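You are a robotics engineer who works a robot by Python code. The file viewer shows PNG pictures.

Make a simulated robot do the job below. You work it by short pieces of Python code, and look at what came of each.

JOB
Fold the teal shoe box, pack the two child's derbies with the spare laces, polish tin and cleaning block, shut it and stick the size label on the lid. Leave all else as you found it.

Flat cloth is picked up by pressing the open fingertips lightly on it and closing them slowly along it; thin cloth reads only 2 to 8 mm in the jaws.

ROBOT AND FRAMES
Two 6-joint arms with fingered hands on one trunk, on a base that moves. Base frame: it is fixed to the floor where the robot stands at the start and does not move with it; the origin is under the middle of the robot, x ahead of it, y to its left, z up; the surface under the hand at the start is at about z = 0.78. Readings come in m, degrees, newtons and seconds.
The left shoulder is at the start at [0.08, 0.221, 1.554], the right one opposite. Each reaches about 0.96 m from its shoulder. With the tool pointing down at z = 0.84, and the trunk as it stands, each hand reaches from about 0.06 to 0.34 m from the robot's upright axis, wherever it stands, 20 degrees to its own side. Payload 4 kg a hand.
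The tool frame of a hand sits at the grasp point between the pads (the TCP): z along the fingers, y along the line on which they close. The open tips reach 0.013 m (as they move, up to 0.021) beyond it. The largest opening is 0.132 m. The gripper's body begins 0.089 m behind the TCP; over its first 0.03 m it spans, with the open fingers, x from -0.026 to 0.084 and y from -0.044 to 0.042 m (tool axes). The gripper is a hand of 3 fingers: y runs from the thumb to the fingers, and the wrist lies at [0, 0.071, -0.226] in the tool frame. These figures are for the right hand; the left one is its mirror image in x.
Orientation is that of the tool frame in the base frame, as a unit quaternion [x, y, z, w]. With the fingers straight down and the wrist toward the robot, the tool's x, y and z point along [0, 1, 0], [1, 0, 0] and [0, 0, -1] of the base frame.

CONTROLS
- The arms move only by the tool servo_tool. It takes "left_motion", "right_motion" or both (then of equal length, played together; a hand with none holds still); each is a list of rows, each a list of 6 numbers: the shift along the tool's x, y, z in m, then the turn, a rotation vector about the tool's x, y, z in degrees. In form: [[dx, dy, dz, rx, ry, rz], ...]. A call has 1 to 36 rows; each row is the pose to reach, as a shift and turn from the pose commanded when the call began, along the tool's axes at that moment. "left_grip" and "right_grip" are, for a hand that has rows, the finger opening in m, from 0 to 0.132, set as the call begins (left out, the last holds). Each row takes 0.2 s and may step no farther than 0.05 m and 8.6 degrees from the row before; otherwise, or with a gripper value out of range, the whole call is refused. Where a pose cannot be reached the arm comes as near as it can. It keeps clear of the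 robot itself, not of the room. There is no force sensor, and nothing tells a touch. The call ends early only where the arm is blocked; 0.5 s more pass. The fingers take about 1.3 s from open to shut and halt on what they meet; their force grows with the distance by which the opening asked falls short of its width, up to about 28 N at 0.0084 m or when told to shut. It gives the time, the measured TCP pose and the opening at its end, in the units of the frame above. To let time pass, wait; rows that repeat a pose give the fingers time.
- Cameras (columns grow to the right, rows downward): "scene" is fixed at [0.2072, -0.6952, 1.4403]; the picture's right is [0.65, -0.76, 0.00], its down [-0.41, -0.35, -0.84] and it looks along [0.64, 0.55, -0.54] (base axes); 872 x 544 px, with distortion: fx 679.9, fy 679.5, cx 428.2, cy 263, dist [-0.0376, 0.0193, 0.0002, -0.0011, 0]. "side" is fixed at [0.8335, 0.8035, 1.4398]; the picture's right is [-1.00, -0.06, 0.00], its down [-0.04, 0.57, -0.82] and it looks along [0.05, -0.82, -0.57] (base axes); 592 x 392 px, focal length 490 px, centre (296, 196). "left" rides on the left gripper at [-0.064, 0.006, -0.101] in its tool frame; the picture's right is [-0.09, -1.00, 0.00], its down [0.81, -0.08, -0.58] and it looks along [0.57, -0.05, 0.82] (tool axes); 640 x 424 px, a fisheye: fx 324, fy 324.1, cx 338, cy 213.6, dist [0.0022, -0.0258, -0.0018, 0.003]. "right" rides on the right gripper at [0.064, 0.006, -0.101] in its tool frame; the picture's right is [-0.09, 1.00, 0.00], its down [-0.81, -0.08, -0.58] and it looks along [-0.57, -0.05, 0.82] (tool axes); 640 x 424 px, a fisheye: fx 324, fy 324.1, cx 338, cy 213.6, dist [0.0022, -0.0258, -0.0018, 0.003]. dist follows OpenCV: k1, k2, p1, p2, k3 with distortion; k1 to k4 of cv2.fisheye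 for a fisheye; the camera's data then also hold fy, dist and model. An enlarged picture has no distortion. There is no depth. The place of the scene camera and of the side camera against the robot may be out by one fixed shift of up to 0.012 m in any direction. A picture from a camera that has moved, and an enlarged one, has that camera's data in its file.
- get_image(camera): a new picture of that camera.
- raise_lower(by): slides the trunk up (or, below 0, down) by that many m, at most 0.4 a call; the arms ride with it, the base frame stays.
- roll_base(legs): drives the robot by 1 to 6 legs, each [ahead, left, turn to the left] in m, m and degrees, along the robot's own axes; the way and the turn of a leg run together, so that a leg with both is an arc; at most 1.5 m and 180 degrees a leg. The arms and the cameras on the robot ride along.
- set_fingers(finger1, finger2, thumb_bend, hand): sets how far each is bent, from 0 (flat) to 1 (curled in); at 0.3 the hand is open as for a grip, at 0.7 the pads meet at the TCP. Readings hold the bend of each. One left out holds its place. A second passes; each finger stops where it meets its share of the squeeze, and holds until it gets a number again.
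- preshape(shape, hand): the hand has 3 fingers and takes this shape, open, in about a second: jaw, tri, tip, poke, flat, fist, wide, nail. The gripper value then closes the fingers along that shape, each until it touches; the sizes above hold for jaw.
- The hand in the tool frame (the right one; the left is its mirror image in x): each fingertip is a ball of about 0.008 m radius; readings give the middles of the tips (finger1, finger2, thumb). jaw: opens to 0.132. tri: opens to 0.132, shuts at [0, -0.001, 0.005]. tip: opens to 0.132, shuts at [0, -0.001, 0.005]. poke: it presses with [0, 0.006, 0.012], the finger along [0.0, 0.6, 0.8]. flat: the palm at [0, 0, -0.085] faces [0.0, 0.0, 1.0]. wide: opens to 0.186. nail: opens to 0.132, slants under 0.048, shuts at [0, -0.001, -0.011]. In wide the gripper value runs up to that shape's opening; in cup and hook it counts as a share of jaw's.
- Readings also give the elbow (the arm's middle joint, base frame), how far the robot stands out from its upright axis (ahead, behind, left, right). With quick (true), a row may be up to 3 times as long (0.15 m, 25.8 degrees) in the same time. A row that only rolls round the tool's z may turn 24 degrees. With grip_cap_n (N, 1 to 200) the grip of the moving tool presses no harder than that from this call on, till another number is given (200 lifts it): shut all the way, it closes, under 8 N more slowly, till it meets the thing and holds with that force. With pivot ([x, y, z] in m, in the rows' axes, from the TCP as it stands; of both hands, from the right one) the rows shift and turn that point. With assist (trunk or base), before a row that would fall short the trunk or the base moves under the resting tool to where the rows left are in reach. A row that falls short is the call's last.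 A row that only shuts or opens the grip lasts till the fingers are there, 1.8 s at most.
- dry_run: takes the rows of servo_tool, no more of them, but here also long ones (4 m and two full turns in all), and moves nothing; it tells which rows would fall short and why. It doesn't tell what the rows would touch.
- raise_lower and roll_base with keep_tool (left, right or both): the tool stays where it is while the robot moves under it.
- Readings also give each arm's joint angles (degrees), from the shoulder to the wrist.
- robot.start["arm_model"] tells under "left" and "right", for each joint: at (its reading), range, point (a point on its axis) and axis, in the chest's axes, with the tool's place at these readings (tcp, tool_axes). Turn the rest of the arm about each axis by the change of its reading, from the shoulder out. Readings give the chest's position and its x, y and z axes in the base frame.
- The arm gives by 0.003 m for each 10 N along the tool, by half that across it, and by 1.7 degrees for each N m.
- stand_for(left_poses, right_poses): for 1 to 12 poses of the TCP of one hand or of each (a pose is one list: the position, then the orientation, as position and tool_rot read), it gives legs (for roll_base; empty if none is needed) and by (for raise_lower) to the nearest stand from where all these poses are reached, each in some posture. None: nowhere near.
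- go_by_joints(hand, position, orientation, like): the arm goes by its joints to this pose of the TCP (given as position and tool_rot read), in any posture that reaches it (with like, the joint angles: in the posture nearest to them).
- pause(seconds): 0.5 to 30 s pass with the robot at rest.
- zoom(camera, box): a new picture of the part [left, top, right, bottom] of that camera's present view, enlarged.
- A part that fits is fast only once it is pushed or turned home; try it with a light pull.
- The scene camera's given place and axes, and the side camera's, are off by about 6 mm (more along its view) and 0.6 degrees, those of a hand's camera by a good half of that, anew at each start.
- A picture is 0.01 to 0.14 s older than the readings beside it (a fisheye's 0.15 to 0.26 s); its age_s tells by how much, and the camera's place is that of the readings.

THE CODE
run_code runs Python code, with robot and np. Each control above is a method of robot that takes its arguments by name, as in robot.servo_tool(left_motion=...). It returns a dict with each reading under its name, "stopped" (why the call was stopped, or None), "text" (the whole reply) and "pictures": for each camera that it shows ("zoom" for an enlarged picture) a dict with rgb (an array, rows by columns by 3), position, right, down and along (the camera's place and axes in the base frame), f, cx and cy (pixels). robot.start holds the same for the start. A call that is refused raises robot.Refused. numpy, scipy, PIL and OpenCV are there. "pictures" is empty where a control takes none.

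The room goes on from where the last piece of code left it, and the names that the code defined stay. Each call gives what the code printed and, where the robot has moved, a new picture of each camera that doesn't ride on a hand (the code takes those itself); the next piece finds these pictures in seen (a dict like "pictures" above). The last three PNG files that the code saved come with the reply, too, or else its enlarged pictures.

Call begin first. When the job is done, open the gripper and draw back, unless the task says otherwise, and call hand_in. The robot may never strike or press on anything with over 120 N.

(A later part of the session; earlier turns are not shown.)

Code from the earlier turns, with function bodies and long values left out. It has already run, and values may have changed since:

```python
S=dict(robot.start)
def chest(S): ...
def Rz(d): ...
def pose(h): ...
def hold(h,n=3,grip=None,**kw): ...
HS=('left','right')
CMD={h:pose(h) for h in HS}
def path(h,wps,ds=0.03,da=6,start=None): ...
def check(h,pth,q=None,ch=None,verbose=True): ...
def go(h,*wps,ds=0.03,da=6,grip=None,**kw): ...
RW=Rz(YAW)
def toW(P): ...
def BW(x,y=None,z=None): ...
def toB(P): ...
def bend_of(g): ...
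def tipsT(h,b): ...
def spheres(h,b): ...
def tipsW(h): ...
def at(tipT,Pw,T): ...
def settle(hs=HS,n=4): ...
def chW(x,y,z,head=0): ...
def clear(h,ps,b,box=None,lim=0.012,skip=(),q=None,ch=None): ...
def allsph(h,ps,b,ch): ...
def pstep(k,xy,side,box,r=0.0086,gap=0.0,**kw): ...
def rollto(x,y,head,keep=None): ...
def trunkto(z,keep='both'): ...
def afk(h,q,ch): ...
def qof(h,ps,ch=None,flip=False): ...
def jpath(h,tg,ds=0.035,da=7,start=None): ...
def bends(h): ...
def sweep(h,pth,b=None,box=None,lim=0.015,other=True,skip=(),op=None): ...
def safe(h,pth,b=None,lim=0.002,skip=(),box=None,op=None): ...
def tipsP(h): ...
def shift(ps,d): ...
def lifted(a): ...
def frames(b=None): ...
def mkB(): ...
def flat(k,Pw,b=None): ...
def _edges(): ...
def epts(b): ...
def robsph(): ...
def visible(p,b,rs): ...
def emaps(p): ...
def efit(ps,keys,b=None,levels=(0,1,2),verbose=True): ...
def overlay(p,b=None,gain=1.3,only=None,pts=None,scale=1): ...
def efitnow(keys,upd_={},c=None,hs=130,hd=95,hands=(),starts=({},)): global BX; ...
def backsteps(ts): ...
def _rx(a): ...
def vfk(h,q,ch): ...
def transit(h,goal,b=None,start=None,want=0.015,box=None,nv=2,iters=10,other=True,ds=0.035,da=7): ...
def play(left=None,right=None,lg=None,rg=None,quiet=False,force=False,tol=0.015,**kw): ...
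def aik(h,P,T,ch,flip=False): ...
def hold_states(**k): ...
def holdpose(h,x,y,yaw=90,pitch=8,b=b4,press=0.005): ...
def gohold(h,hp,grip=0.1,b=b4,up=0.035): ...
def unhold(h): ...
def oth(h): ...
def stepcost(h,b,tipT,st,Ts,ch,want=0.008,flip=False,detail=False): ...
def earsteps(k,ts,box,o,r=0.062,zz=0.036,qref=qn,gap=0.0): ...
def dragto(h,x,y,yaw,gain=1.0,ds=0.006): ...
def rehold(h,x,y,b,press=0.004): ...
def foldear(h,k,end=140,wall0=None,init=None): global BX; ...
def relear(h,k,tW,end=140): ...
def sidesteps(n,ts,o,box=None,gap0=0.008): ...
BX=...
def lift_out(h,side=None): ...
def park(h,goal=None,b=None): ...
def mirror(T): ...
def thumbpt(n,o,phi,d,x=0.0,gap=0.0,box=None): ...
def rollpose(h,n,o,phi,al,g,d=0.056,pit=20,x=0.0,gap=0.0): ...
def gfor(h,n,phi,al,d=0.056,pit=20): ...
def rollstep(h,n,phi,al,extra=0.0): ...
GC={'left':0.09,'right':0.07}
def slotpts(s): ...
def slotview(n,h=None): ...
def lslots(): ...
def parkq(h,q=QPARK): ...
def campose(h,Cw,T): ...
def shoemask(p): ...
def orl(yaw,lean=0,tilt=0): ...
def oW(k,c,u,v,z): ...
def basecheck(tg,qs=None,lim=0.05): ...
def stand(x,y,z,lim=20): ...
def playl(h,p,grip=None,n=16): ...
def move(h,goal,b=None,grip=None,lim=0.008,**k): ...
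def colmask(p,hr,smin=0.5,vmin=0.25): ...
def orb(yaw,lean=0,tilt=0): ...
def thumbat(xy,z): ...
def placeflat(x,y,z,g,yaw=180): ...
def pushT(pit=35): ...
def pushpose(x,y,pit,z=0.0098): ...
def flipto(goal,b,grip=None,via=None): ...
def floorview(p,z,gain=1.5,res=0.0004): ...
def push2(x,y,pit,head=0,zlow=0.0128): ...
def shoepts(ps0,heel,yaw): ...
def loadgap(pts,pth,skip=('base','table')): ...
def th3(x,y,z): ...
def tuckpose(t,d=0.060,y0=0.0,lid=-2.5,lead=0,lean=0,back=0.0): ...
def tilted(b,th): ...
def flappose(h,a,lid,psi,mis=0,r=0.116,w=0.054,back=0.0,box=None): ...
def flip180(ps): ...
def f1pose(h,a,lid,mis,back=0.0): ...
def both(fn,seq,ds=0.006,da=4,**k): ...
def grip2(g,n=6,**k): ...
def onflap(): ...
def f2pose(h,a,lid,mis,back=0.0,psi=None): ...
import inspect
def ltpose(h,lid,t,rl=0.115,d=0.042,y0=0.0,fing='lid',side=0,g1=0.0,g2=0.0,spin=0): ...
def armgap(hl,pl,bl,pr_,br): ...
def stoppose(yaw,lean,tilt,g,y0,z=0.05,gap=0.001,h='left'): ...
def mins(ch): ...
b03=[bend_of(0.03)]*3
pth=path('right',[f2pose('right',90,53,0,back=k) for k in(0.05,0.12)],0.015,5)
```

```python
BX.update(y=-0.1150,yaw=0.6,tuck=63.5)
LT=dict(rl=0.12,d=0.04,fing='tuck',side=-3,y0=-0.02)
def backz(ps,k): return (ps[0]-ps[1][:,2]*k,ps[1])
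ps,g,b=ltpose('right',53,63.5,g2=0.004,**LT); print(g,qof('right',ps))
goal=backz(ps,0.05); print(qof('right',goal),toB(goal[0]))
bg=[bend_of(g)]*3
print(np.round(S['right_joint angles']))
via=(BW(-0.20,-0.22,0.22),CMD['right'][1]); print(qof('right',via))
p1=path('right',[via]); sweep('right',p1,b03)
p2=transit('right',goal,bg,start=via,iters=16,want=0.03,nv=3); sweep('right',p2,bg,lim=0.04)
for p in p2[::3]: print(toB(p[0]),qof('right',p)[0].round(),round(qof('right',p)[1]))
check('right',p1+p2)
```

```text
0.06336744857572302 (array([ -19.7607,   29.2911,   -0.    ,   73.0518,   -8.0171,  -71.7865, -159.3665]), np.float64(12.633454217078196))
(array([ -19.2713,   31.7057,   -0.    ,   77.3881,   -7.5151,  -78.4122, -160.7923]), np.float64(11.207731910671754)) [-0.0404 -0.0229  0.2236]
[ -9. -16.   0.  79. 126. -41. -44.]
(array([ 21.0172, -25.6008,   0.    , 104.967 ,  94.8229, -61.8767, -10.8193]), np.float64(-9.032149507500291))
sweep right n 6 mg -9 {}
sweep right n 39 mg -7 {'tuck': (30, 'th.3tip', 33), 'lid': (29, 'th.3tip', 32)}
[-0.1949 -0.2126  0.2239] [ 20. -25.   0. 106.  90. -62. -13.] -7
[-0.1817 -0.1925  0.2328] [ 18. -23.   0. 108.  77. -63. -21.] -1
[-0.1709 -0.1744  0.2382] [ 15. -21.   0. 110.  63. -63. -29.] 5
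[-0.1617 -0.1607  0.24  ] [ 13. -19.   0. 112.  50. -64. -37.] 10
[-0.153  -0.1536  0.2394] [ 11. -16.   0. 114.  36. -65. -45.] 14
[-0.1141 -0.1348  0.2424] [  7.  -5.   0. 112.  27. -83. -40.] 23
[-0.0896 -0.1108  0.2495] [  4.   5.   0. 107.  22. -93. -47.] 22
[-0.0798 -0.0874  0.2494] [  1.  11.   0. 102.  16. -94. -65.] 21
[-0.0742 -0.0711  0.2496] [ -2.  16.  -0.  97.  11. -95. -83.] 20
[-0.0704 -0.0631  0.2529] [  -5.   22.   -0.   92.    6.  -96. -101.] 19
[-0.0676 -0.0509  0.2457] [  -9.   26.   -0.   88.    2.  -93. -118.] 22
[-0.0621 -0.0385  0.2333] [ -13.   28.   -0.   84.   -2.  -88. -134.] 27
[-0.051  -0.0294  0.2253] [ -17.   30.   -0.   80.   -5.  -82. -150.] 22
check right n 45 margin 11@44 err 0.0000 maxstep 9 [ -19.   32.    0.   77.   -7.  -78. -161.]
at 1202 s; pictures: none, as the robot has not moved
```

```python
p2=transit('right',goal,bg,iters=18,want=0.03,nv=3); w=sweep('right',p2,bg,lim=0.04)
for p in p2[::4]: print(toB(p[0]),qof('right',p)[0].round(),round(qof('right',p)[1]))
ok,_,mm=check('right',p2)
if ok and all(v[0]>=15 for v in w.values()) and min(qof('right',p)[1] for p in p2)>3:
    playl('right',p2,g); GC['right']=g; settle('right',2)
    efitnow(['x','y','yaw','lid','tuck'],c=BW(0.0,0,0.11),hs=130,hd=90,hands=HS)
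```

```text
sweep right n 38 mg 11 {'tuck': (26, 'th.1', 15), 'lid': (30, 'th.1', 20)}
[-0.1613 -0.1067  0.133 ] [ -7. -15.  -0.  79. 121. -44. -44.] 21
[-0.1508 -0.0679  0.1931] [ -2. -11.  -0.  82. 103. -57. -50.] 23
[-0.159  -0.0417  0.2152] [  2.  -7.   0.  84.  84. -72. -56.] 23
[-0.1278 -0.0092  0.2406] [ -2.  -2.  -0.  85.  74. -62. -72.] 23
[-0.1022  0.0267  0.2631] [ -6.   3.  -0.  85.  65. -54. -89.] 25
[-0.0873  0.0571  0.2708] [  -8.    8.   -0.   85.   56.  -51. -106.] 35
[-0.0764  0.0664  0.2598] [  -9.   15.   -0.   83.   47.  -55. -124.] 48
[-0.0543  0.0532  0.2497] [  -9.   21.   -0.   81.   37.  -60. -143.] 29
[-0.0472  0.0299  0.2214] [ -13.   26.   -0.   79.   20.  -67. -152.] 20
[-0.0419 -0.0115  0.2173] [ -18.   31.   -0.   78.   -2.  -76. -159.] 13
check right n 38 margin 11@37 err 0.0002 maxstep 6 [ -19.   32.    0.   77.   -7.  -78. -161.]
right at [-0.041  -0.0211  0.2258] err mm [-0.6  1.7  2.2] deg 0.1 w 0.0626
settle {'right': [-0.9, 0.4, -0.4]}
efit {'x': -0.032, 'y': -0.1168, 'yaw': 0.8, 'lid': 53.1, 'tuck': 60.9} score 495
at 1214 s; pictures: scene, side, a.png, b.png, c.png
```

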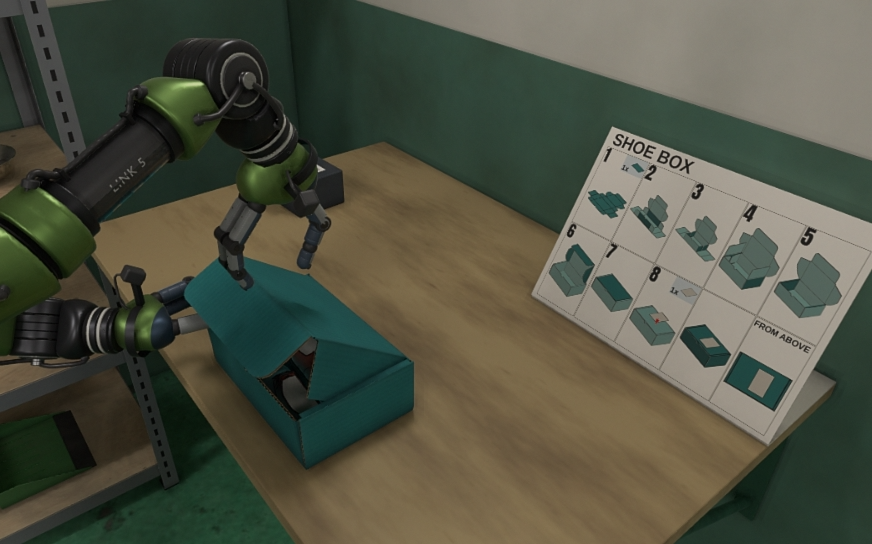

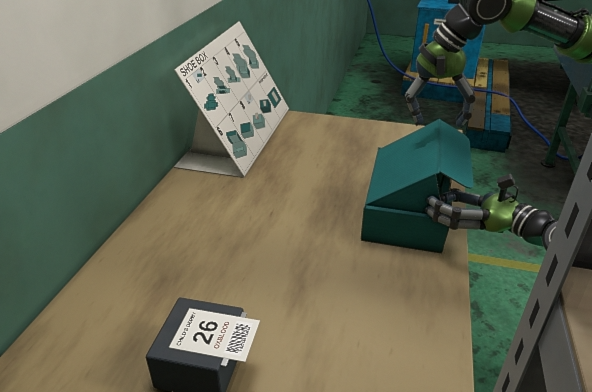

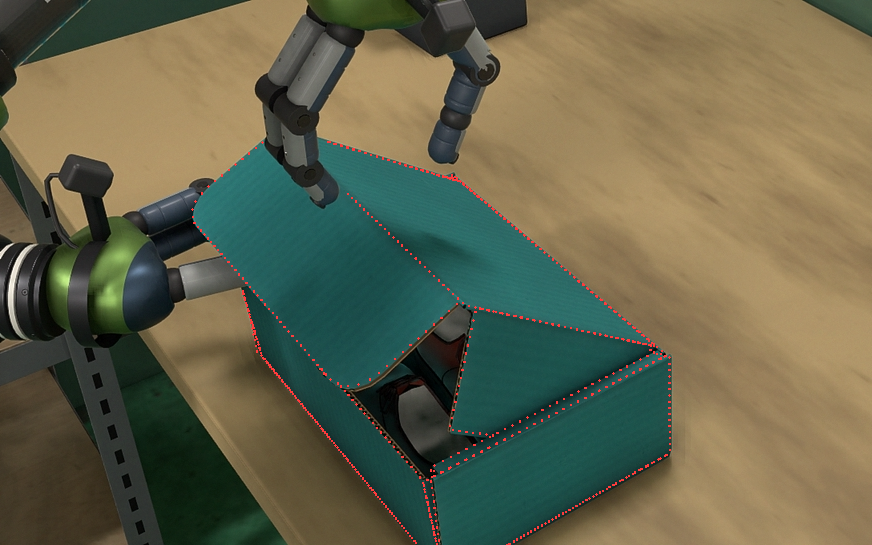

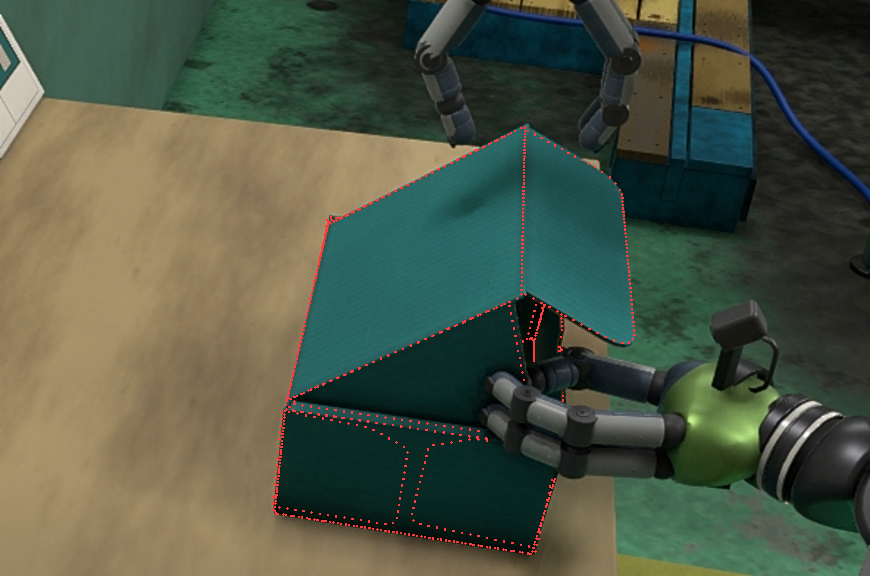

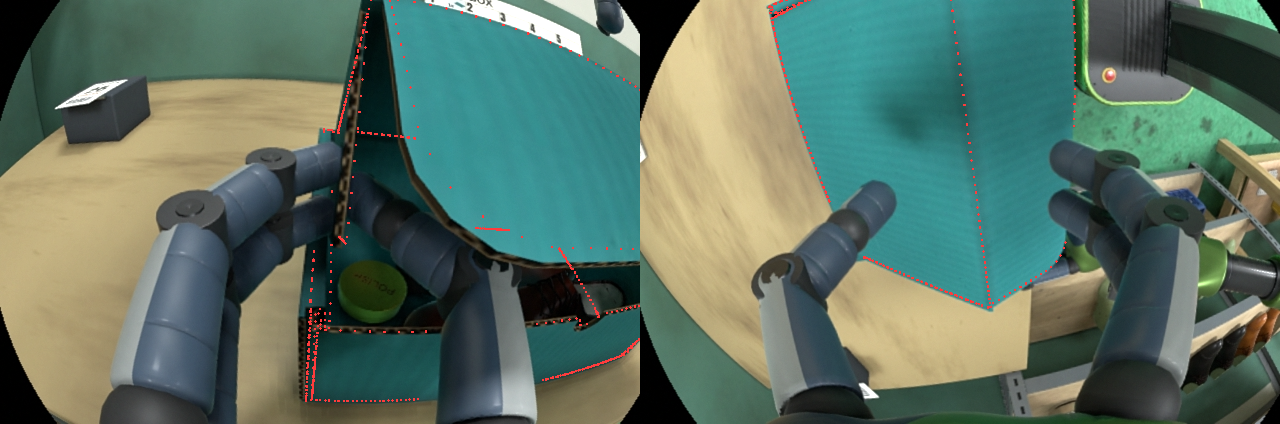

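```python
BX.update(y=-0.1155,yaw=0.7,tuck=62)
ps,g2_,b=ltpose('right',53,62,g1=0.003,g2=0.004,**LT); print(g2_,qof('right',ps)[1])
go('right',ps,ds=0.012,grip=g2_); GC['right']=g2_
hold('left',5,grip=0.03); GC['left']=0.03
efitnow(['x','y','yaw','lid','tuck'],c=BW(0.0,0,0.11),hs=130,hd=90,hands=HS); onflap()
print(flat('lid',tipsW('right'))*1000, flat('tuck',tipsW('right'))*1000)
```

```text
0.0651559869160212 12.637815887905674
right at [-0.0452 -0.0197  0.1768] err mm [1.7 0.5 0.8] deg 0.3 w 0.0641
efit {'x': -0.0323, 'y': -0.117, 'yaw': 0.7, 'lid': 51.3, 'tuck': 61.1} score 547
left [[121.0, 48.7, -27.3], [105.9, 67.4, -27.7], [113.9, 59.2, 20.0]]
right [[187.2, 31.6, 86.7], [189.5, 30.0, 111.3], [118.7, -11.5, 98.9]]
[[352.2255 -30.5567  32.3356]
 [354.4791  -5.9465  30.9214]
 [283.6506 -18.0167 -10.6081]] [[366.4677 -30.5567  -8.2004]
 [366.3192  -5.9465 -10.857 ]
 [295.7241 -18.0167  31.0681]]
at 1218 s; pictures: scene, side, a.png, b.png, c.png
```

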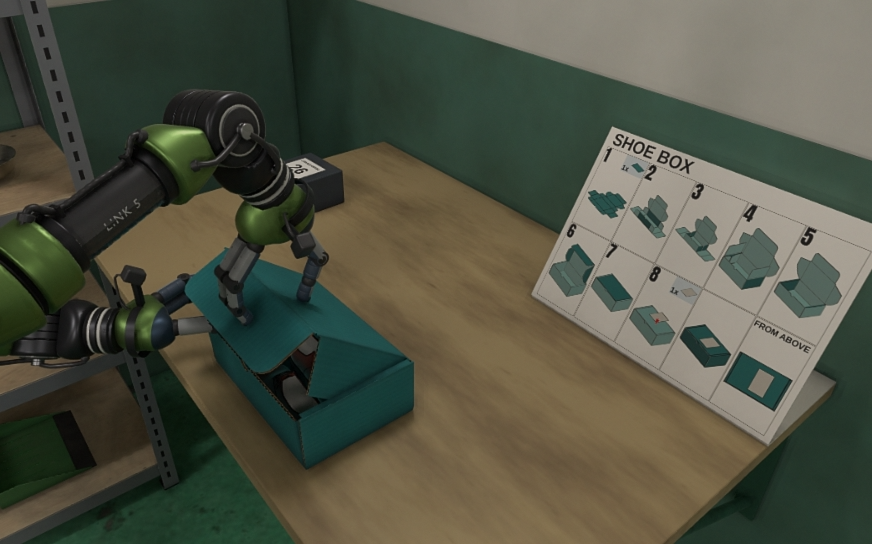

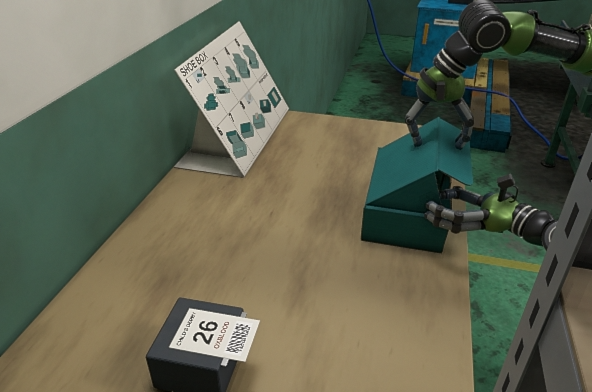

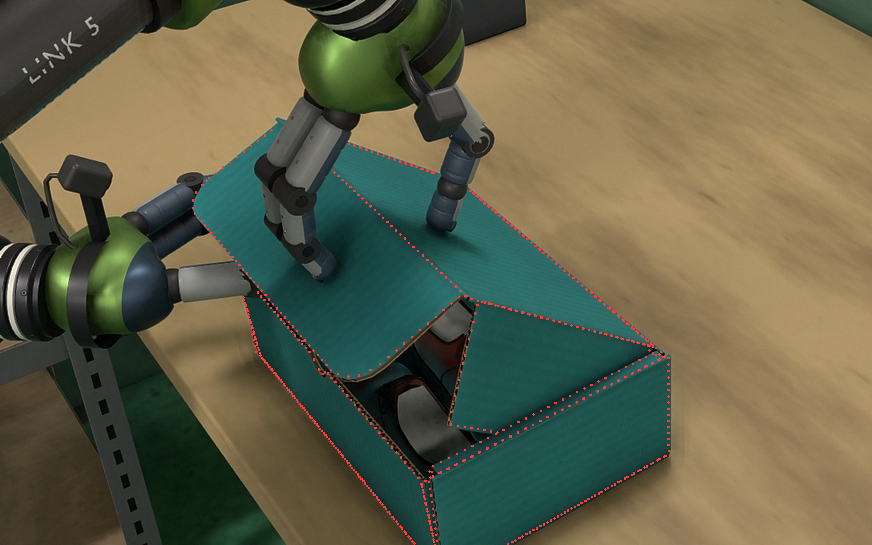

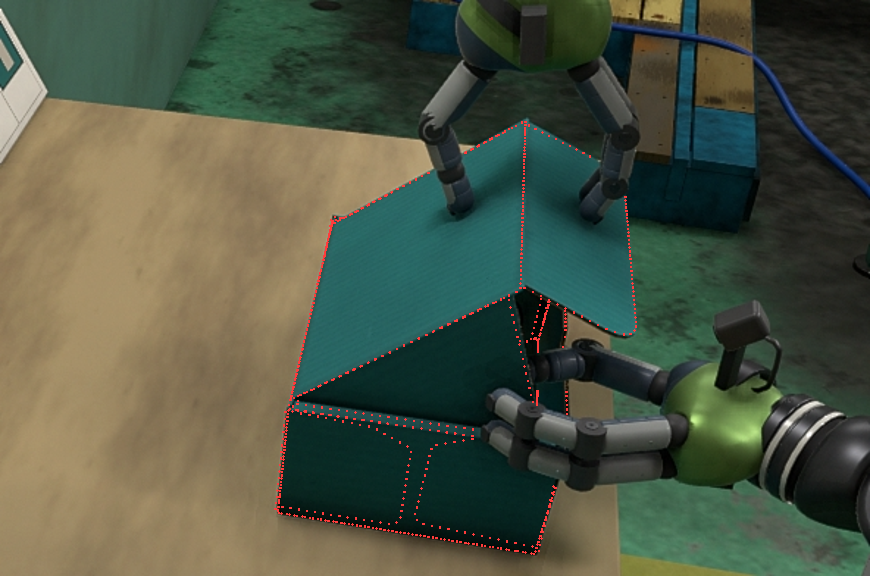

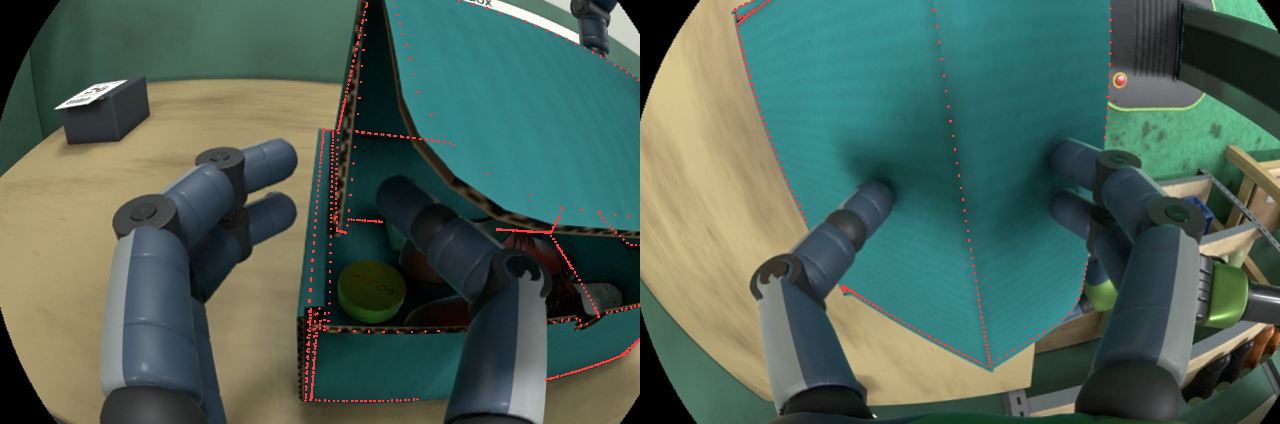

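```python
BX.update(y=-0.1155)
p0=CMD['left']
pth=path('left',[backz(p0,0.05),backz(p0,0.115)],0.015,5); sweep('left',pth,b03)
play(left=pth)
Tst=orb(90,-15,30)
goal=(BW(-0.03,0.24,0.22),Tst); print(qof('left',goal))
p2=transit('left',goal,b03,iters=14,want=0.03); w=sweep('left',p2,b03,lim=0.04)
print(min(qof('left',p)[1] for p in p2))
if all(v[0]>=15 for v in w.values()): playl('left',p2)
print(toW(S['chest position'])); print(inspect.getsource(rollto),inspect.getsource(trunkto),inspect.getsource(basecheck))
```

```text
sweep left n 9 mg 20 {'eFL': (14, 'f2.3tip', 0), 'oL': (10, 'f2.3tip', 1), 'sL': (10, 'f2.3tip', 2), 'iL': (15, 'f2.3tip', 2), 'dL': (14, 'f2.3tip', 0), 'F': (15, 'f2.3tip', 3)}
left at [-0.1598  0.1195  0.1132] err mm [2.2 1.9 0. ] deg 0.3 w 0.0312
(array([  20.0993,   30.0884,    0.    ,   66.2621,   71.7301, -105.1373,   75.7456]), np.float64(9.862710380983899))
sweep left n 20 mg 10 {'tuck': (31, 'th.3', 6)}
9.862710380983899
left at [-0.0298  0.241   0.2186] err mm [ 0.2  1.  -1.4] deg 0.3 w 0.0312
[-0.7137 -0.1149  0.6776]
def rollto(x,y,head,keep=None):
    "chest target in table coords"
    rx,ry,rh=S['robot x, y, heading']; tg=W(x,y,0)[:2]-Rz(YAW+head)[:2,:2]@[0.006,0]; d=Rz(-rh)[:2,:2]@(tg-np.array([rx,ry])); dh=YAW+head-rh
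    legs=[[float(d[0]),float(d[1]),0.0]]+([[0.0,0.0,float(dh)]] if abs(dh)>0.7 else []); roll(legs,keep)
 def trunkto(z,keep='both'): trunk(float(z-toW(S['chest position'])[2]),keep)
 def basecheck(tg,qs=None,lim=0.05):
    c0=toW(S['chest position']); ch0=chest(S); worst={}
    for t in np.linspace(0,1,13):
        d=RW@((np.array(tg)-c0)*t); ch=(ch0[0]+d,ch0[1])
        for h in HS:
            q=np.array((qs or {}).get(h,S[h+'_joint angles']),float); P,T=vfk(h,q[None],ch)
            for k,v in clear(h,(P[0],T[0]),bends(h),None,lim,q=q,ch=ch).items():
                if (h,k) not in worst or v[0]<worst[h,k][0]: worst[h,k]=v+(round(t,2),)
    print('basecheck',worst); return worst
at 1226 s; pictures: scene, side
```

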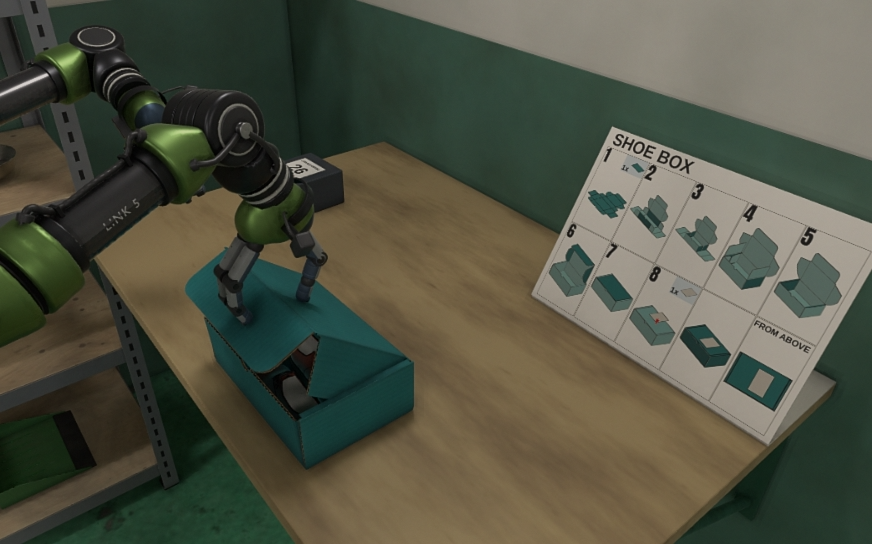

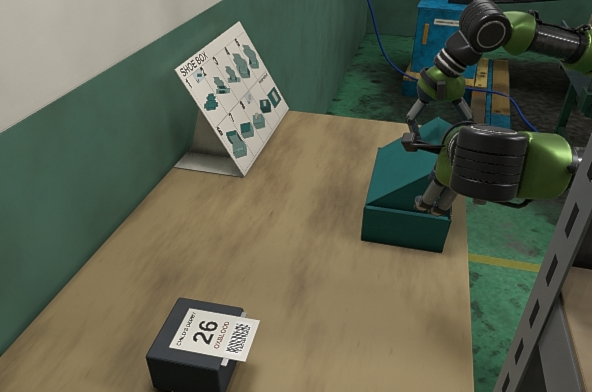

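```python
ch2=chW(-0.615,-0.095,0.64)
for lid,t in[(52,62),(55,85),(58,100),(63,104),(68,104),(72,104)]:
    ps,g,b=ltpose('right',lid,t,**LT); q,m=qof('right',ps,ch2); print(lid,t,round(m),round(g*1000),q.round(),toB(ps[0]))
for le,ti in[(-15,20),(-15,30),(-10,40),(-20,35)]:
    ps=stoppose(90,le,ti,0.10,0.02,z=0.06); print(le,ti,qof('left',ps,ch2)[1],qof('left',ps,ch2)[0].round())
print(qof('right',CMD['right'],chW(-0.615,-0.095,0.678)))
keep=CMD['right']
rollto(-0.615,-0.095,0,'right'); print((pose('right')[0]-keep[0])@RW*1000)
trunkto(0.64,'right'); print((pose('right')[0]-keep[0])@RW*1000, (CMD['right'][0]-keep[0])@RW*1000, toW(S['chest position']))
efitnow(['x','y','yaw','lid','tuck'],c=BW(0.0,0,0.11),hs=130,hd=90,hands=HS)
```

```text
52 62 12 61 [ -22.   15.   -0.  102.   -9.  -86. -160.] [-0.0455 -0.0202  0.1752]
55 85 14 55 [ -24.    5.   -0.  109.  -16.  -70. -156.] [-0.0475 -0.0202  0.1609]
58 100 13 49 [ -27.   -1.   -0.  111.  -23.  -57. -150.] [-0.0479 -0.0202  0.1501]
63 104 9 47 [ -29.   -6.   -0.  110.  -32.  -48. -143.] [-0.0521 -0.0202  0.1378]
68 104 12 47 [ -30.   -9.   -0.  109.  -41.  -41. -134.] [-0.0562 -0.0202  0.1259]
72 104 10 47 [ -32.  -10.   -0.  107.  -50.  -37. -125.] [-0.0588 -0.0202  0.1162]
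-15 20 16.79561723206706 [ -8.  37.  -0.  39.  64. -69.  68.]
-15 30 -2.0670199370228417 [ -5.  44.  -0.  20.  77. -72.  52.]
-10 40 -24.397581447027047 [ -2.  47.  -0.  12.  84. -81.  50.]
-20 35 -12.464491525515893 [ -3.  46.  -0.  12.  83. -75.  40.]
(array([ -21.6377,   12.5578,   -0.    ,   98.2253,   -9.1   ,  -79.4438, -158.6982]), np.float64(13.301845110037476))
roll None [-0.617  -0.0933  0.6786] [0.071, 0.0304, -11.5]
[0.2347 0.2169 0.1978]
trunk None [-0.6162 -0.0929  0.6393]
[-1.0783 -0.3539  1.4978] [0. 0. 0.] [-0.6162 -0.0929  0.6393]
efit {'x': -0.0318, 'y': -0.117, 'yaw': 0.8, 'lid': 51.3, 'tuck': 61.1} score 398
at 1230 s; pictures: scene, side, a.png, b.png, c.png
```

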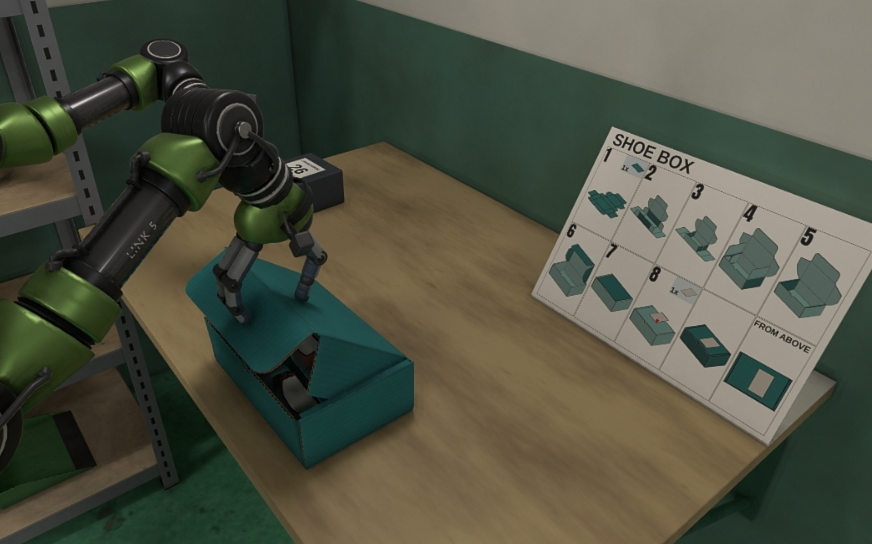

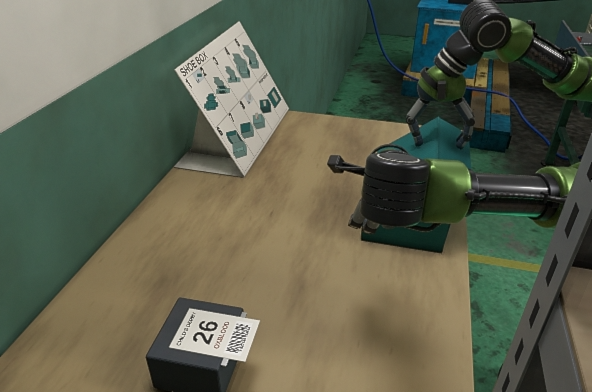

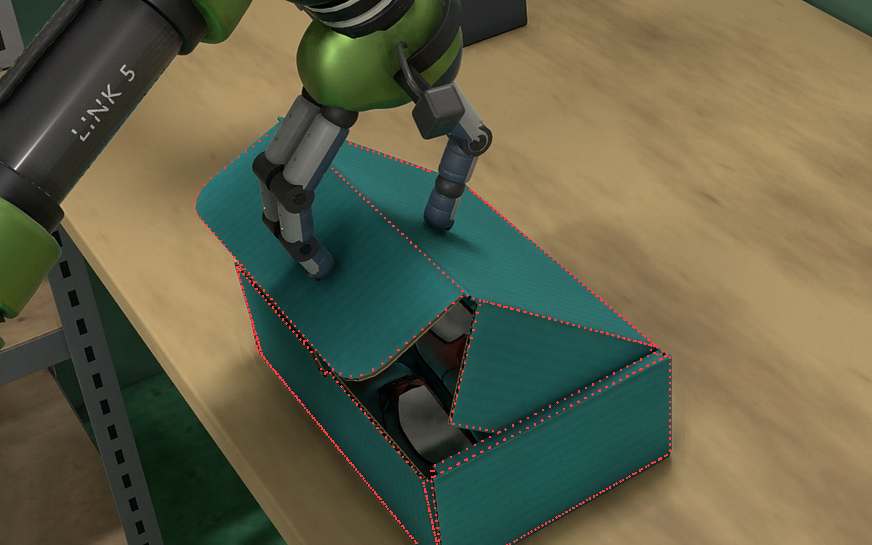

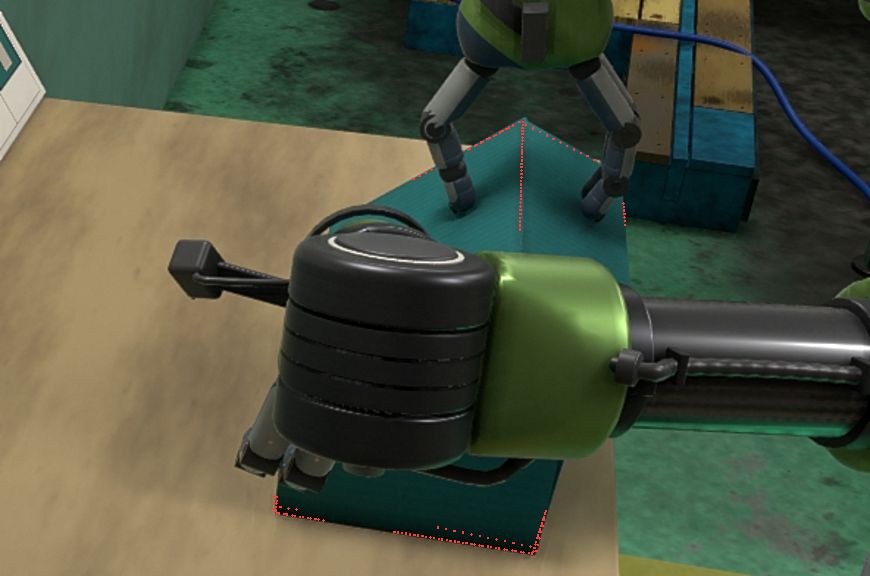

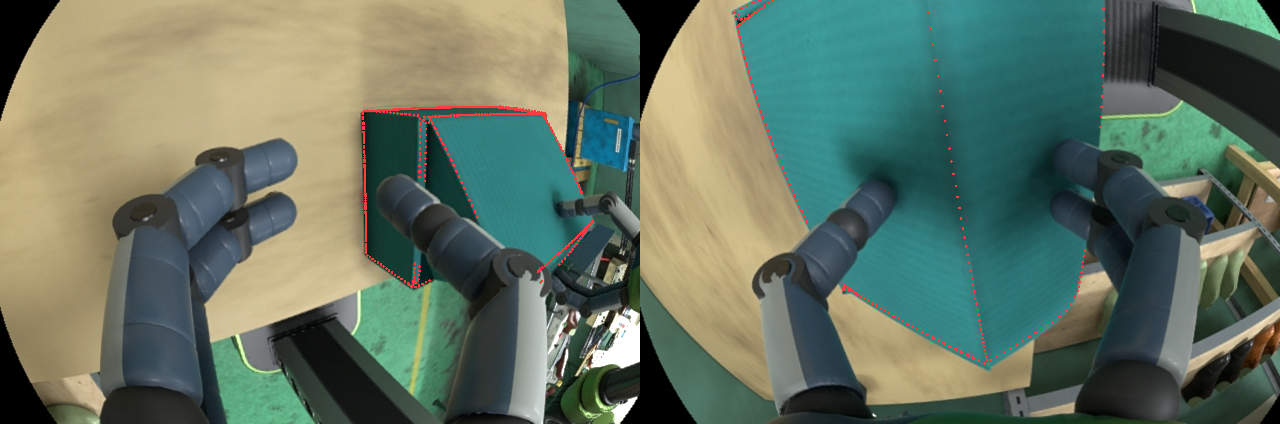

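```python
ch=chest(S); BX.update(y=-0.1158)
pr=[ltpose('right',lid,t,**LT) for lid,t in[(51.3,61),(56,90),(63,104),(72,104)]]
def stoppose2(yaw,lean,tilt,g,yt,zt,gap=0.001,h='left'):
    b=[bend_of(g)]*3; T=orb(yaw,lean,tilt); sp,nm=spheres(h,b); P=at(tipsT(h,b)[2],BW(0.1,yt,zt),T)[0]; C=np.array(toB(P+sp[:,:3]@T.T))
    m=C[:,2]<0.088; d=np.where(m,C[:,0]-sp[:,3],9); j=d.argmin(); dx=d[j]-0.0834-gap
    return (P-RW@Rz(BX['yaw'])@np.array([dx,0,0]),T),nm[j],C[j]
res=[]
for g in(0.06,0.10,0.13):
  for yaw in(60,75,90):
    for lean in(-5,-12,-20):
        for tilt in(10,20,30):
          for yt in(-0.02,0.0,0.02):
           for zt in(0.05,0.068):
            ps,n_,c=stoppose2(yaw,lean,tilt,g,yt,zt); q,m=qof('left',ps)
            if m<5: continue
            bb=[bend_of(g)]*3; cl=clear('left',ps,bb,pr[0][2],lim=0.03,q=q); gp=min(armgap('left',ps,bb,p[0],[bend_of(p[1])]*3) for p in pr)
            res.append((min(m,20)+min(gp,35)-abs(c[1]+0.01)*400+min(cl.get('lid',(30,))[0],8),g,yaw,lean,tilt,yt,zt,round(m),gp,n_,c.round(3),cl))
res.sort(key=lambda r:-r[0]); [print(r) for r in res[:10]]
```

```text
(np.float64(52.42001158803146), 0.06, 75, -20, 10, 0.0, 0.068, 21, 61, 'th.3', array([ 0.093, -0.001,  0.085]), {'B': (1, 'th.2'), 'lid': (1, 'th.2'), 'eBL': (24, 'f2.1'), 'oL': (24, 'f2.1'), 'sL': (23, 'f2.1'), 'iL': (23, 'f2.1'), 'dL': (20, 'f2.1')})
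(np.float64(52.12598923190763), 0.13, 75, -20, 10, -0.02, 0.068, 16, 77, 'th.3', array([ 0.097, -0.01 ,  0.083]), {'B': (0, 'th.2'), 'lid': (1, 'th.2'), 'eBL': (23, 'f2.1'), 'oL': (21, 'f2.1'), 'sL': (23, 'f2.1'), 'iL': (23, 'f2.1'), 'dL': (20, 'clip')})
(np.float64(51.048382704437735), 0.1, 75, -20, 10, -0.02, 0.068, 17, 64, 'th.3', array([ 0.095, -0.016,  0.085]), {'B': (1, 'th.3'), 'lid': (1, 'th.2'), 'eBL': (26, 'f2.1'), 'oL': (26, 'f2.1'), 'sL': (26, 'f2.1'), 'iL': (26, 'f2.1'), 'dL': (24, 'f2.1')})
(np.float64(50.87775887713868), 0.06, 75, -20, 10, -0.02, 0.068, 19, 47, 'th.3', array([ 0.093, -0.021,  0.085]), {'B': (1, 'th.2'), 'lid': (1, 'th.2')})
(np.float64(49.143138138515454), 0.1, 75, -20, 10, 0.0, 0.068, 19, 79, 'th.3', array([0.095, 0.004, 0.085]), {'B': (1, 'th.3'), 'lid': (1, 'th.2'), 'eBL': (21, 'f2.1'), 'oL': (18, 'f2.1'), 'sL': (21, 'f2.1'), 'iL': (22, 'f2.1'), 'dL': (18, 'clip')})
(np.float64(45.422724371897445), 0.13, 75, -20, 10, 0.0, 0.068, 18, 92, 'th.3', array([0.097, 0.01 , 0.083]), {'B': (0, 'th.2'), 'lid': (1, 'th.2'), 'eBL': (23, 'f2.1'), 'oL': (20, 'f2.1'), 'sL': (23, 'f2.1'), 'iL': (25, 'f2.1'), 'dL': (16, 'clip')})
(np.float64(44.420011588031464), 0.06, 75, -20, 10, 0.02, 0.068, 22, 77, 'th.3', array([0.093, 0.019, 0.085]), {'B': (1, 'th.2'), 'lid': (1, 'th.2'), 'eBL': (17, 'f2.1'), 'oL': (14, 'f2.1'), 'sL': (17, 'f2.1'), 'iL': (18, 'f2.1'), 'dL': (17, 'f2.1')})
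(np.float64(42.23779248611821), 0.1, 75, -20, 10, 0.02, 0.068, 20, 95, 'th.3', array([0.095, 0.024, 0.085]), {'B': (1, 'th.3'), 'lid': (1, 'th.2'), 'eBL': (26, 'f2.1'), 'oL': (21, 'f2.1'), 'sL': (25, 'f2.1'), 'iL': (28, 'f2.1'), 'dL': (17, 'clip')})
(np.float64(41.8089345847259), 0.06, 75, -12, 10, 0.0, 0.068, 8, 65, 'th.3', array([ 0.096, -0.002,  0.086]), {'B': (1, 'th.3'), 'lid': (2, 'th.3'), 'eBL': (27, 'f2.1'), 'oL': (26, 'f2.1'), 'sL': (25, 'f2.1'), 'iL': (25, 'f2.1'), 'dL': (23, 'f2.1')})
(np.float64(41.12395403443515), 0.06, 75, -20, 10, 0.0, 0.05, 8, 72, 'th.2', array([ 0.086, -0.002,  0.087]), {'table': (24, 'f2.3tip'), 'B': (1, 'th.2'), 'lid': (1, 'th.2'), 'eBL': (27, 'f2.1'), 'oL': (27, 'f2.1'), 'sL': (26, 'f2.1'), 'iL': (25, 'f2.1'), 'dL': (21, 'clip')})
at 1230 s; pictures: none, as the robot has not moved
```

```python
b06=[bend_of(0.06)]*3
pS,n_,c=stoppose2(75,-20,10,0.06,-0.008,0.062,gap=0.0015); print(qof('left',pS),n_,c)
pre=shift(pS,[0.015,0.0,0.07]); print(qof('left',pre)[1],qof('left',shift(pS,[0.012,0,0.01]))[1])
p1=transit('left',pre,b06,iters=14,want=0.025); w=safe('left',p1,b06,lim=0.012)
playl('left',p1,0.06); GC['left']=0.06; settle('left',2)
p2=path('left',[shift(pS,[0.010,0,0.006]),pS],0.012,5); sweep('left',p2,b06)
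play(left=p2)
efitnow(['x','y','yaw','lid','tuck'],c=BW(0.0,0,0.11),hs=130,hd=90,hands=HS)
print(clear('left',pose('left'),b06,lim=0.01))
```

```text
(array([ -8.4691,  38.4574,  -0.    ,  38.6032,  54.5473, -73.9936,  60.3854]), np.float64(16.603223224639578)) th.2 [ 0.0909 -0.0094  0.0851]
29.285686367406655 13.173335385270846
sweep left n 9 mg 12 {}
left at [0.1302 0.0295 0.1281] err mm [ 0.2 -0.1 -1.2] deg 0.2 w 0.0599
settle {'left': [-0.5, 0.4, -0.9]}
sweep left n 7 mg 12 {'B': (1, 'th.2', 6), 'lid': (1, 'th.2', 6)}
left at [0.1171 0.0286 0.0597] err mm [ 2.1 -0.9  0.4] deg 0.2 w 0.0599
efit {'x': -0.0325, 'y': -0.1178, 'yaw': 0.8, 'lid': 50.9, 'tuck': 62.6} score 433
{'B': (4, 'th.2'), 'lid': (4, 'th.2')}
at 1237 s; pictures: scene, side, a.png, b.png, c.png
```

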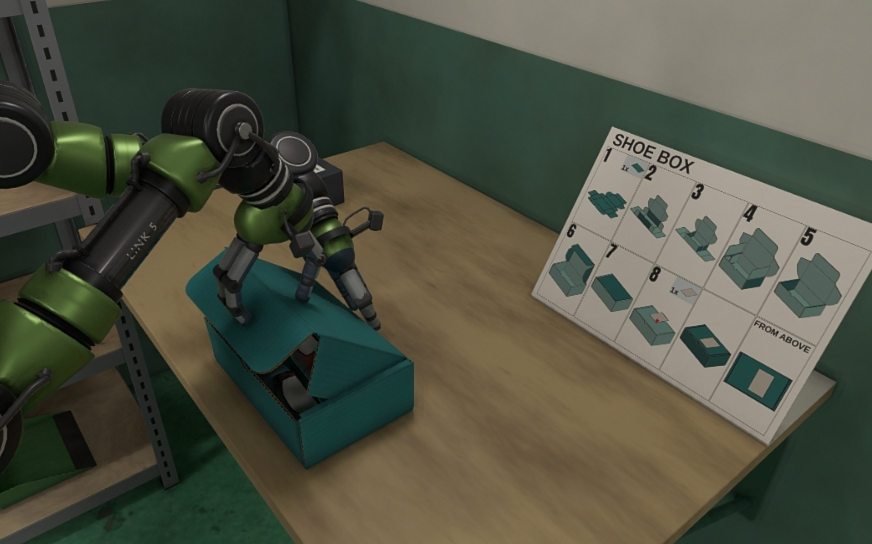

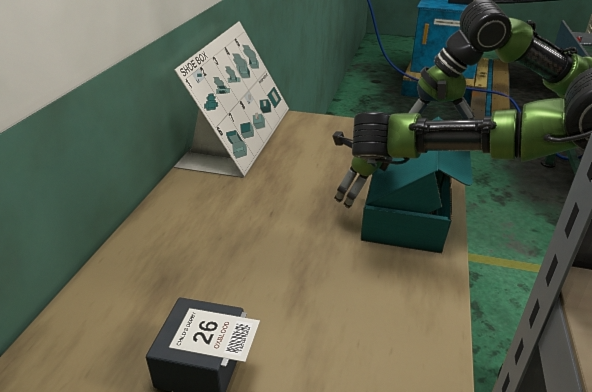

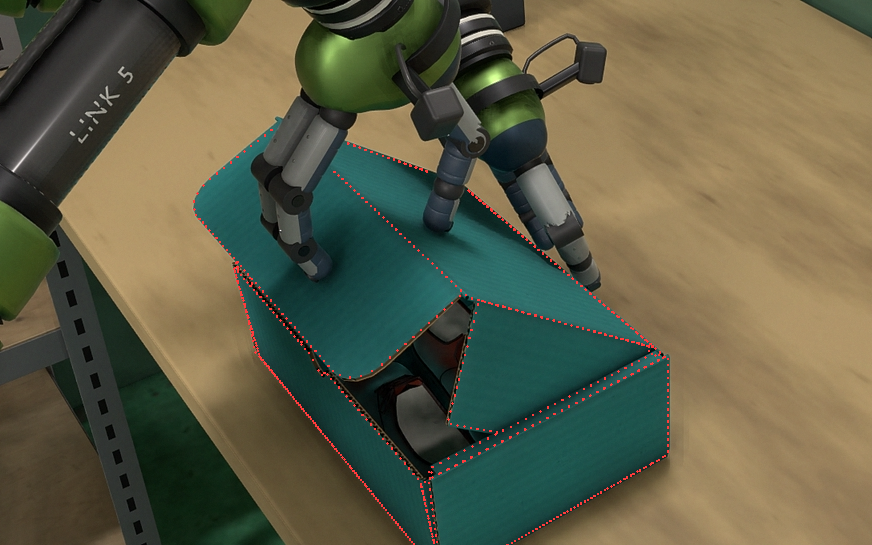

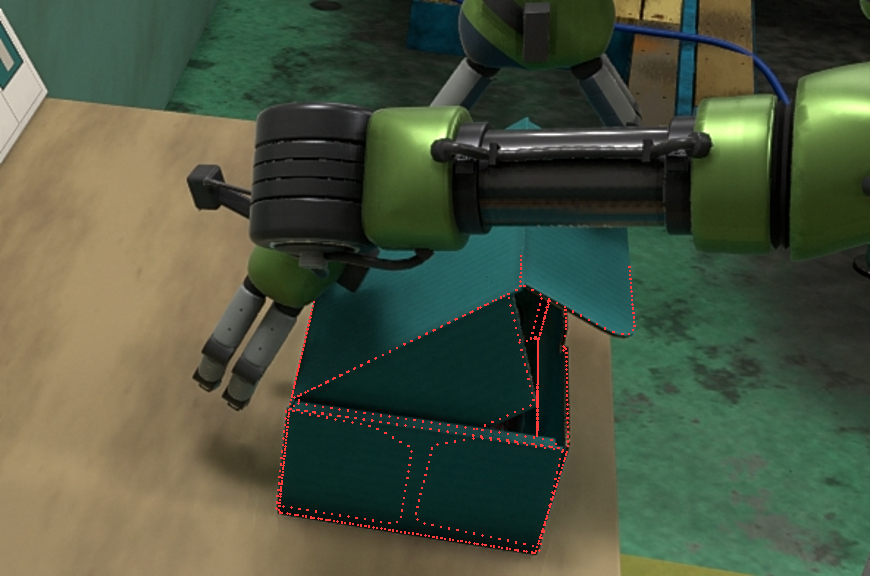

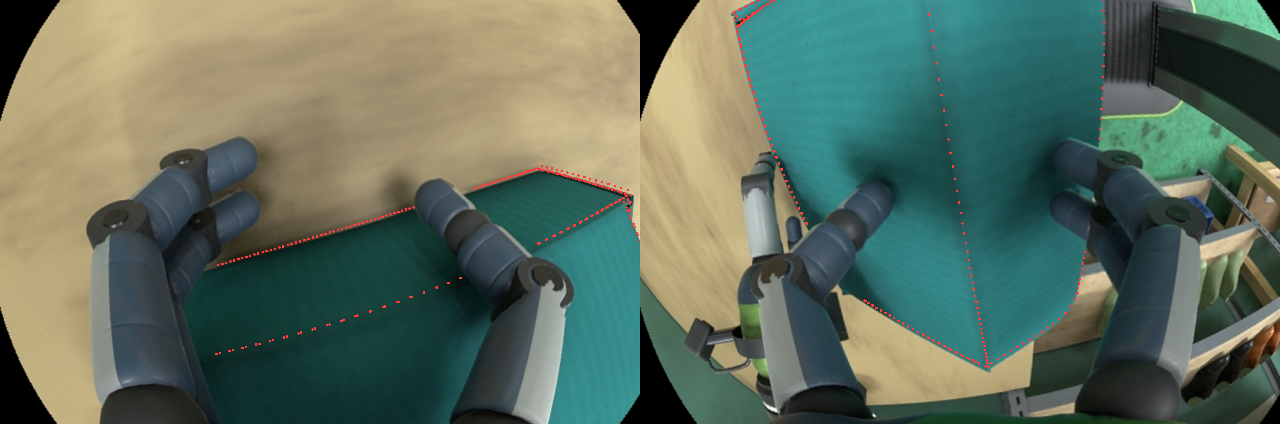

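```python
BX.update(x=-0.032,y=-0.1165,yaw=0.8)
go('left',shift(CMD['left'],[-0.003,0,0]),ds=0.003)
def ltgo(lid,t,ds=0.004,**k):
    ps,g,b=ltpose('right',lid,t,**{**LT,**k}); 
    gg=g if abs(g-GC['right'])>=0.0031 else None
    go('right',ps,ds=ds,da=3,grip=gg)
    if gg is not None: GC['right']=g
    print(lid,t,'g',round(g,4),GC['right'])
for v in[(52.5,72),(54,86),(56,100)]: ltgo(*v)
efitnow(['x','y','yaw','lid','tuck','F'],dict(lid=55,tuck=97),c=BW(0.0,0,0.10),hs=120,hd=85,hands=HS,starts=({},dict(tuck=88),dict(tuck=103)))
```

```text
left at [0.1143 0.0289 0.0588] err mm [ 2.  -1.3 -0.5] deg 0.2 w 0.0599
right at [-0.0466 -0.0195  0.1722] err mm [-0.9  0.7  1.5] deg 0.4 w 0.0514
52.5 72 g 0.059 0.05901194533530505
right at [-0.0474 -0.0204  0.164 ] err mm [-1.4 -0.2  1.2] deg 0.5 w 0.055
54 86 g 0.0546 0.05455874154753809
right at [-0.0463 -0.02    0.1549] err mm [-0.7  0.2  0.3] deg 0.4 w 0.0495
56 100 g 0.049 0.04901944612382191
efit {'x': -0.0315, 'y': -0.118, 'yaw': 1.0, 'lid': 58.1, 'tuck': 89.6, 'F': 88.4} [410, 411, 410]
at 1241 s; pictures: scene, side, a.png, b.png, c.png
```

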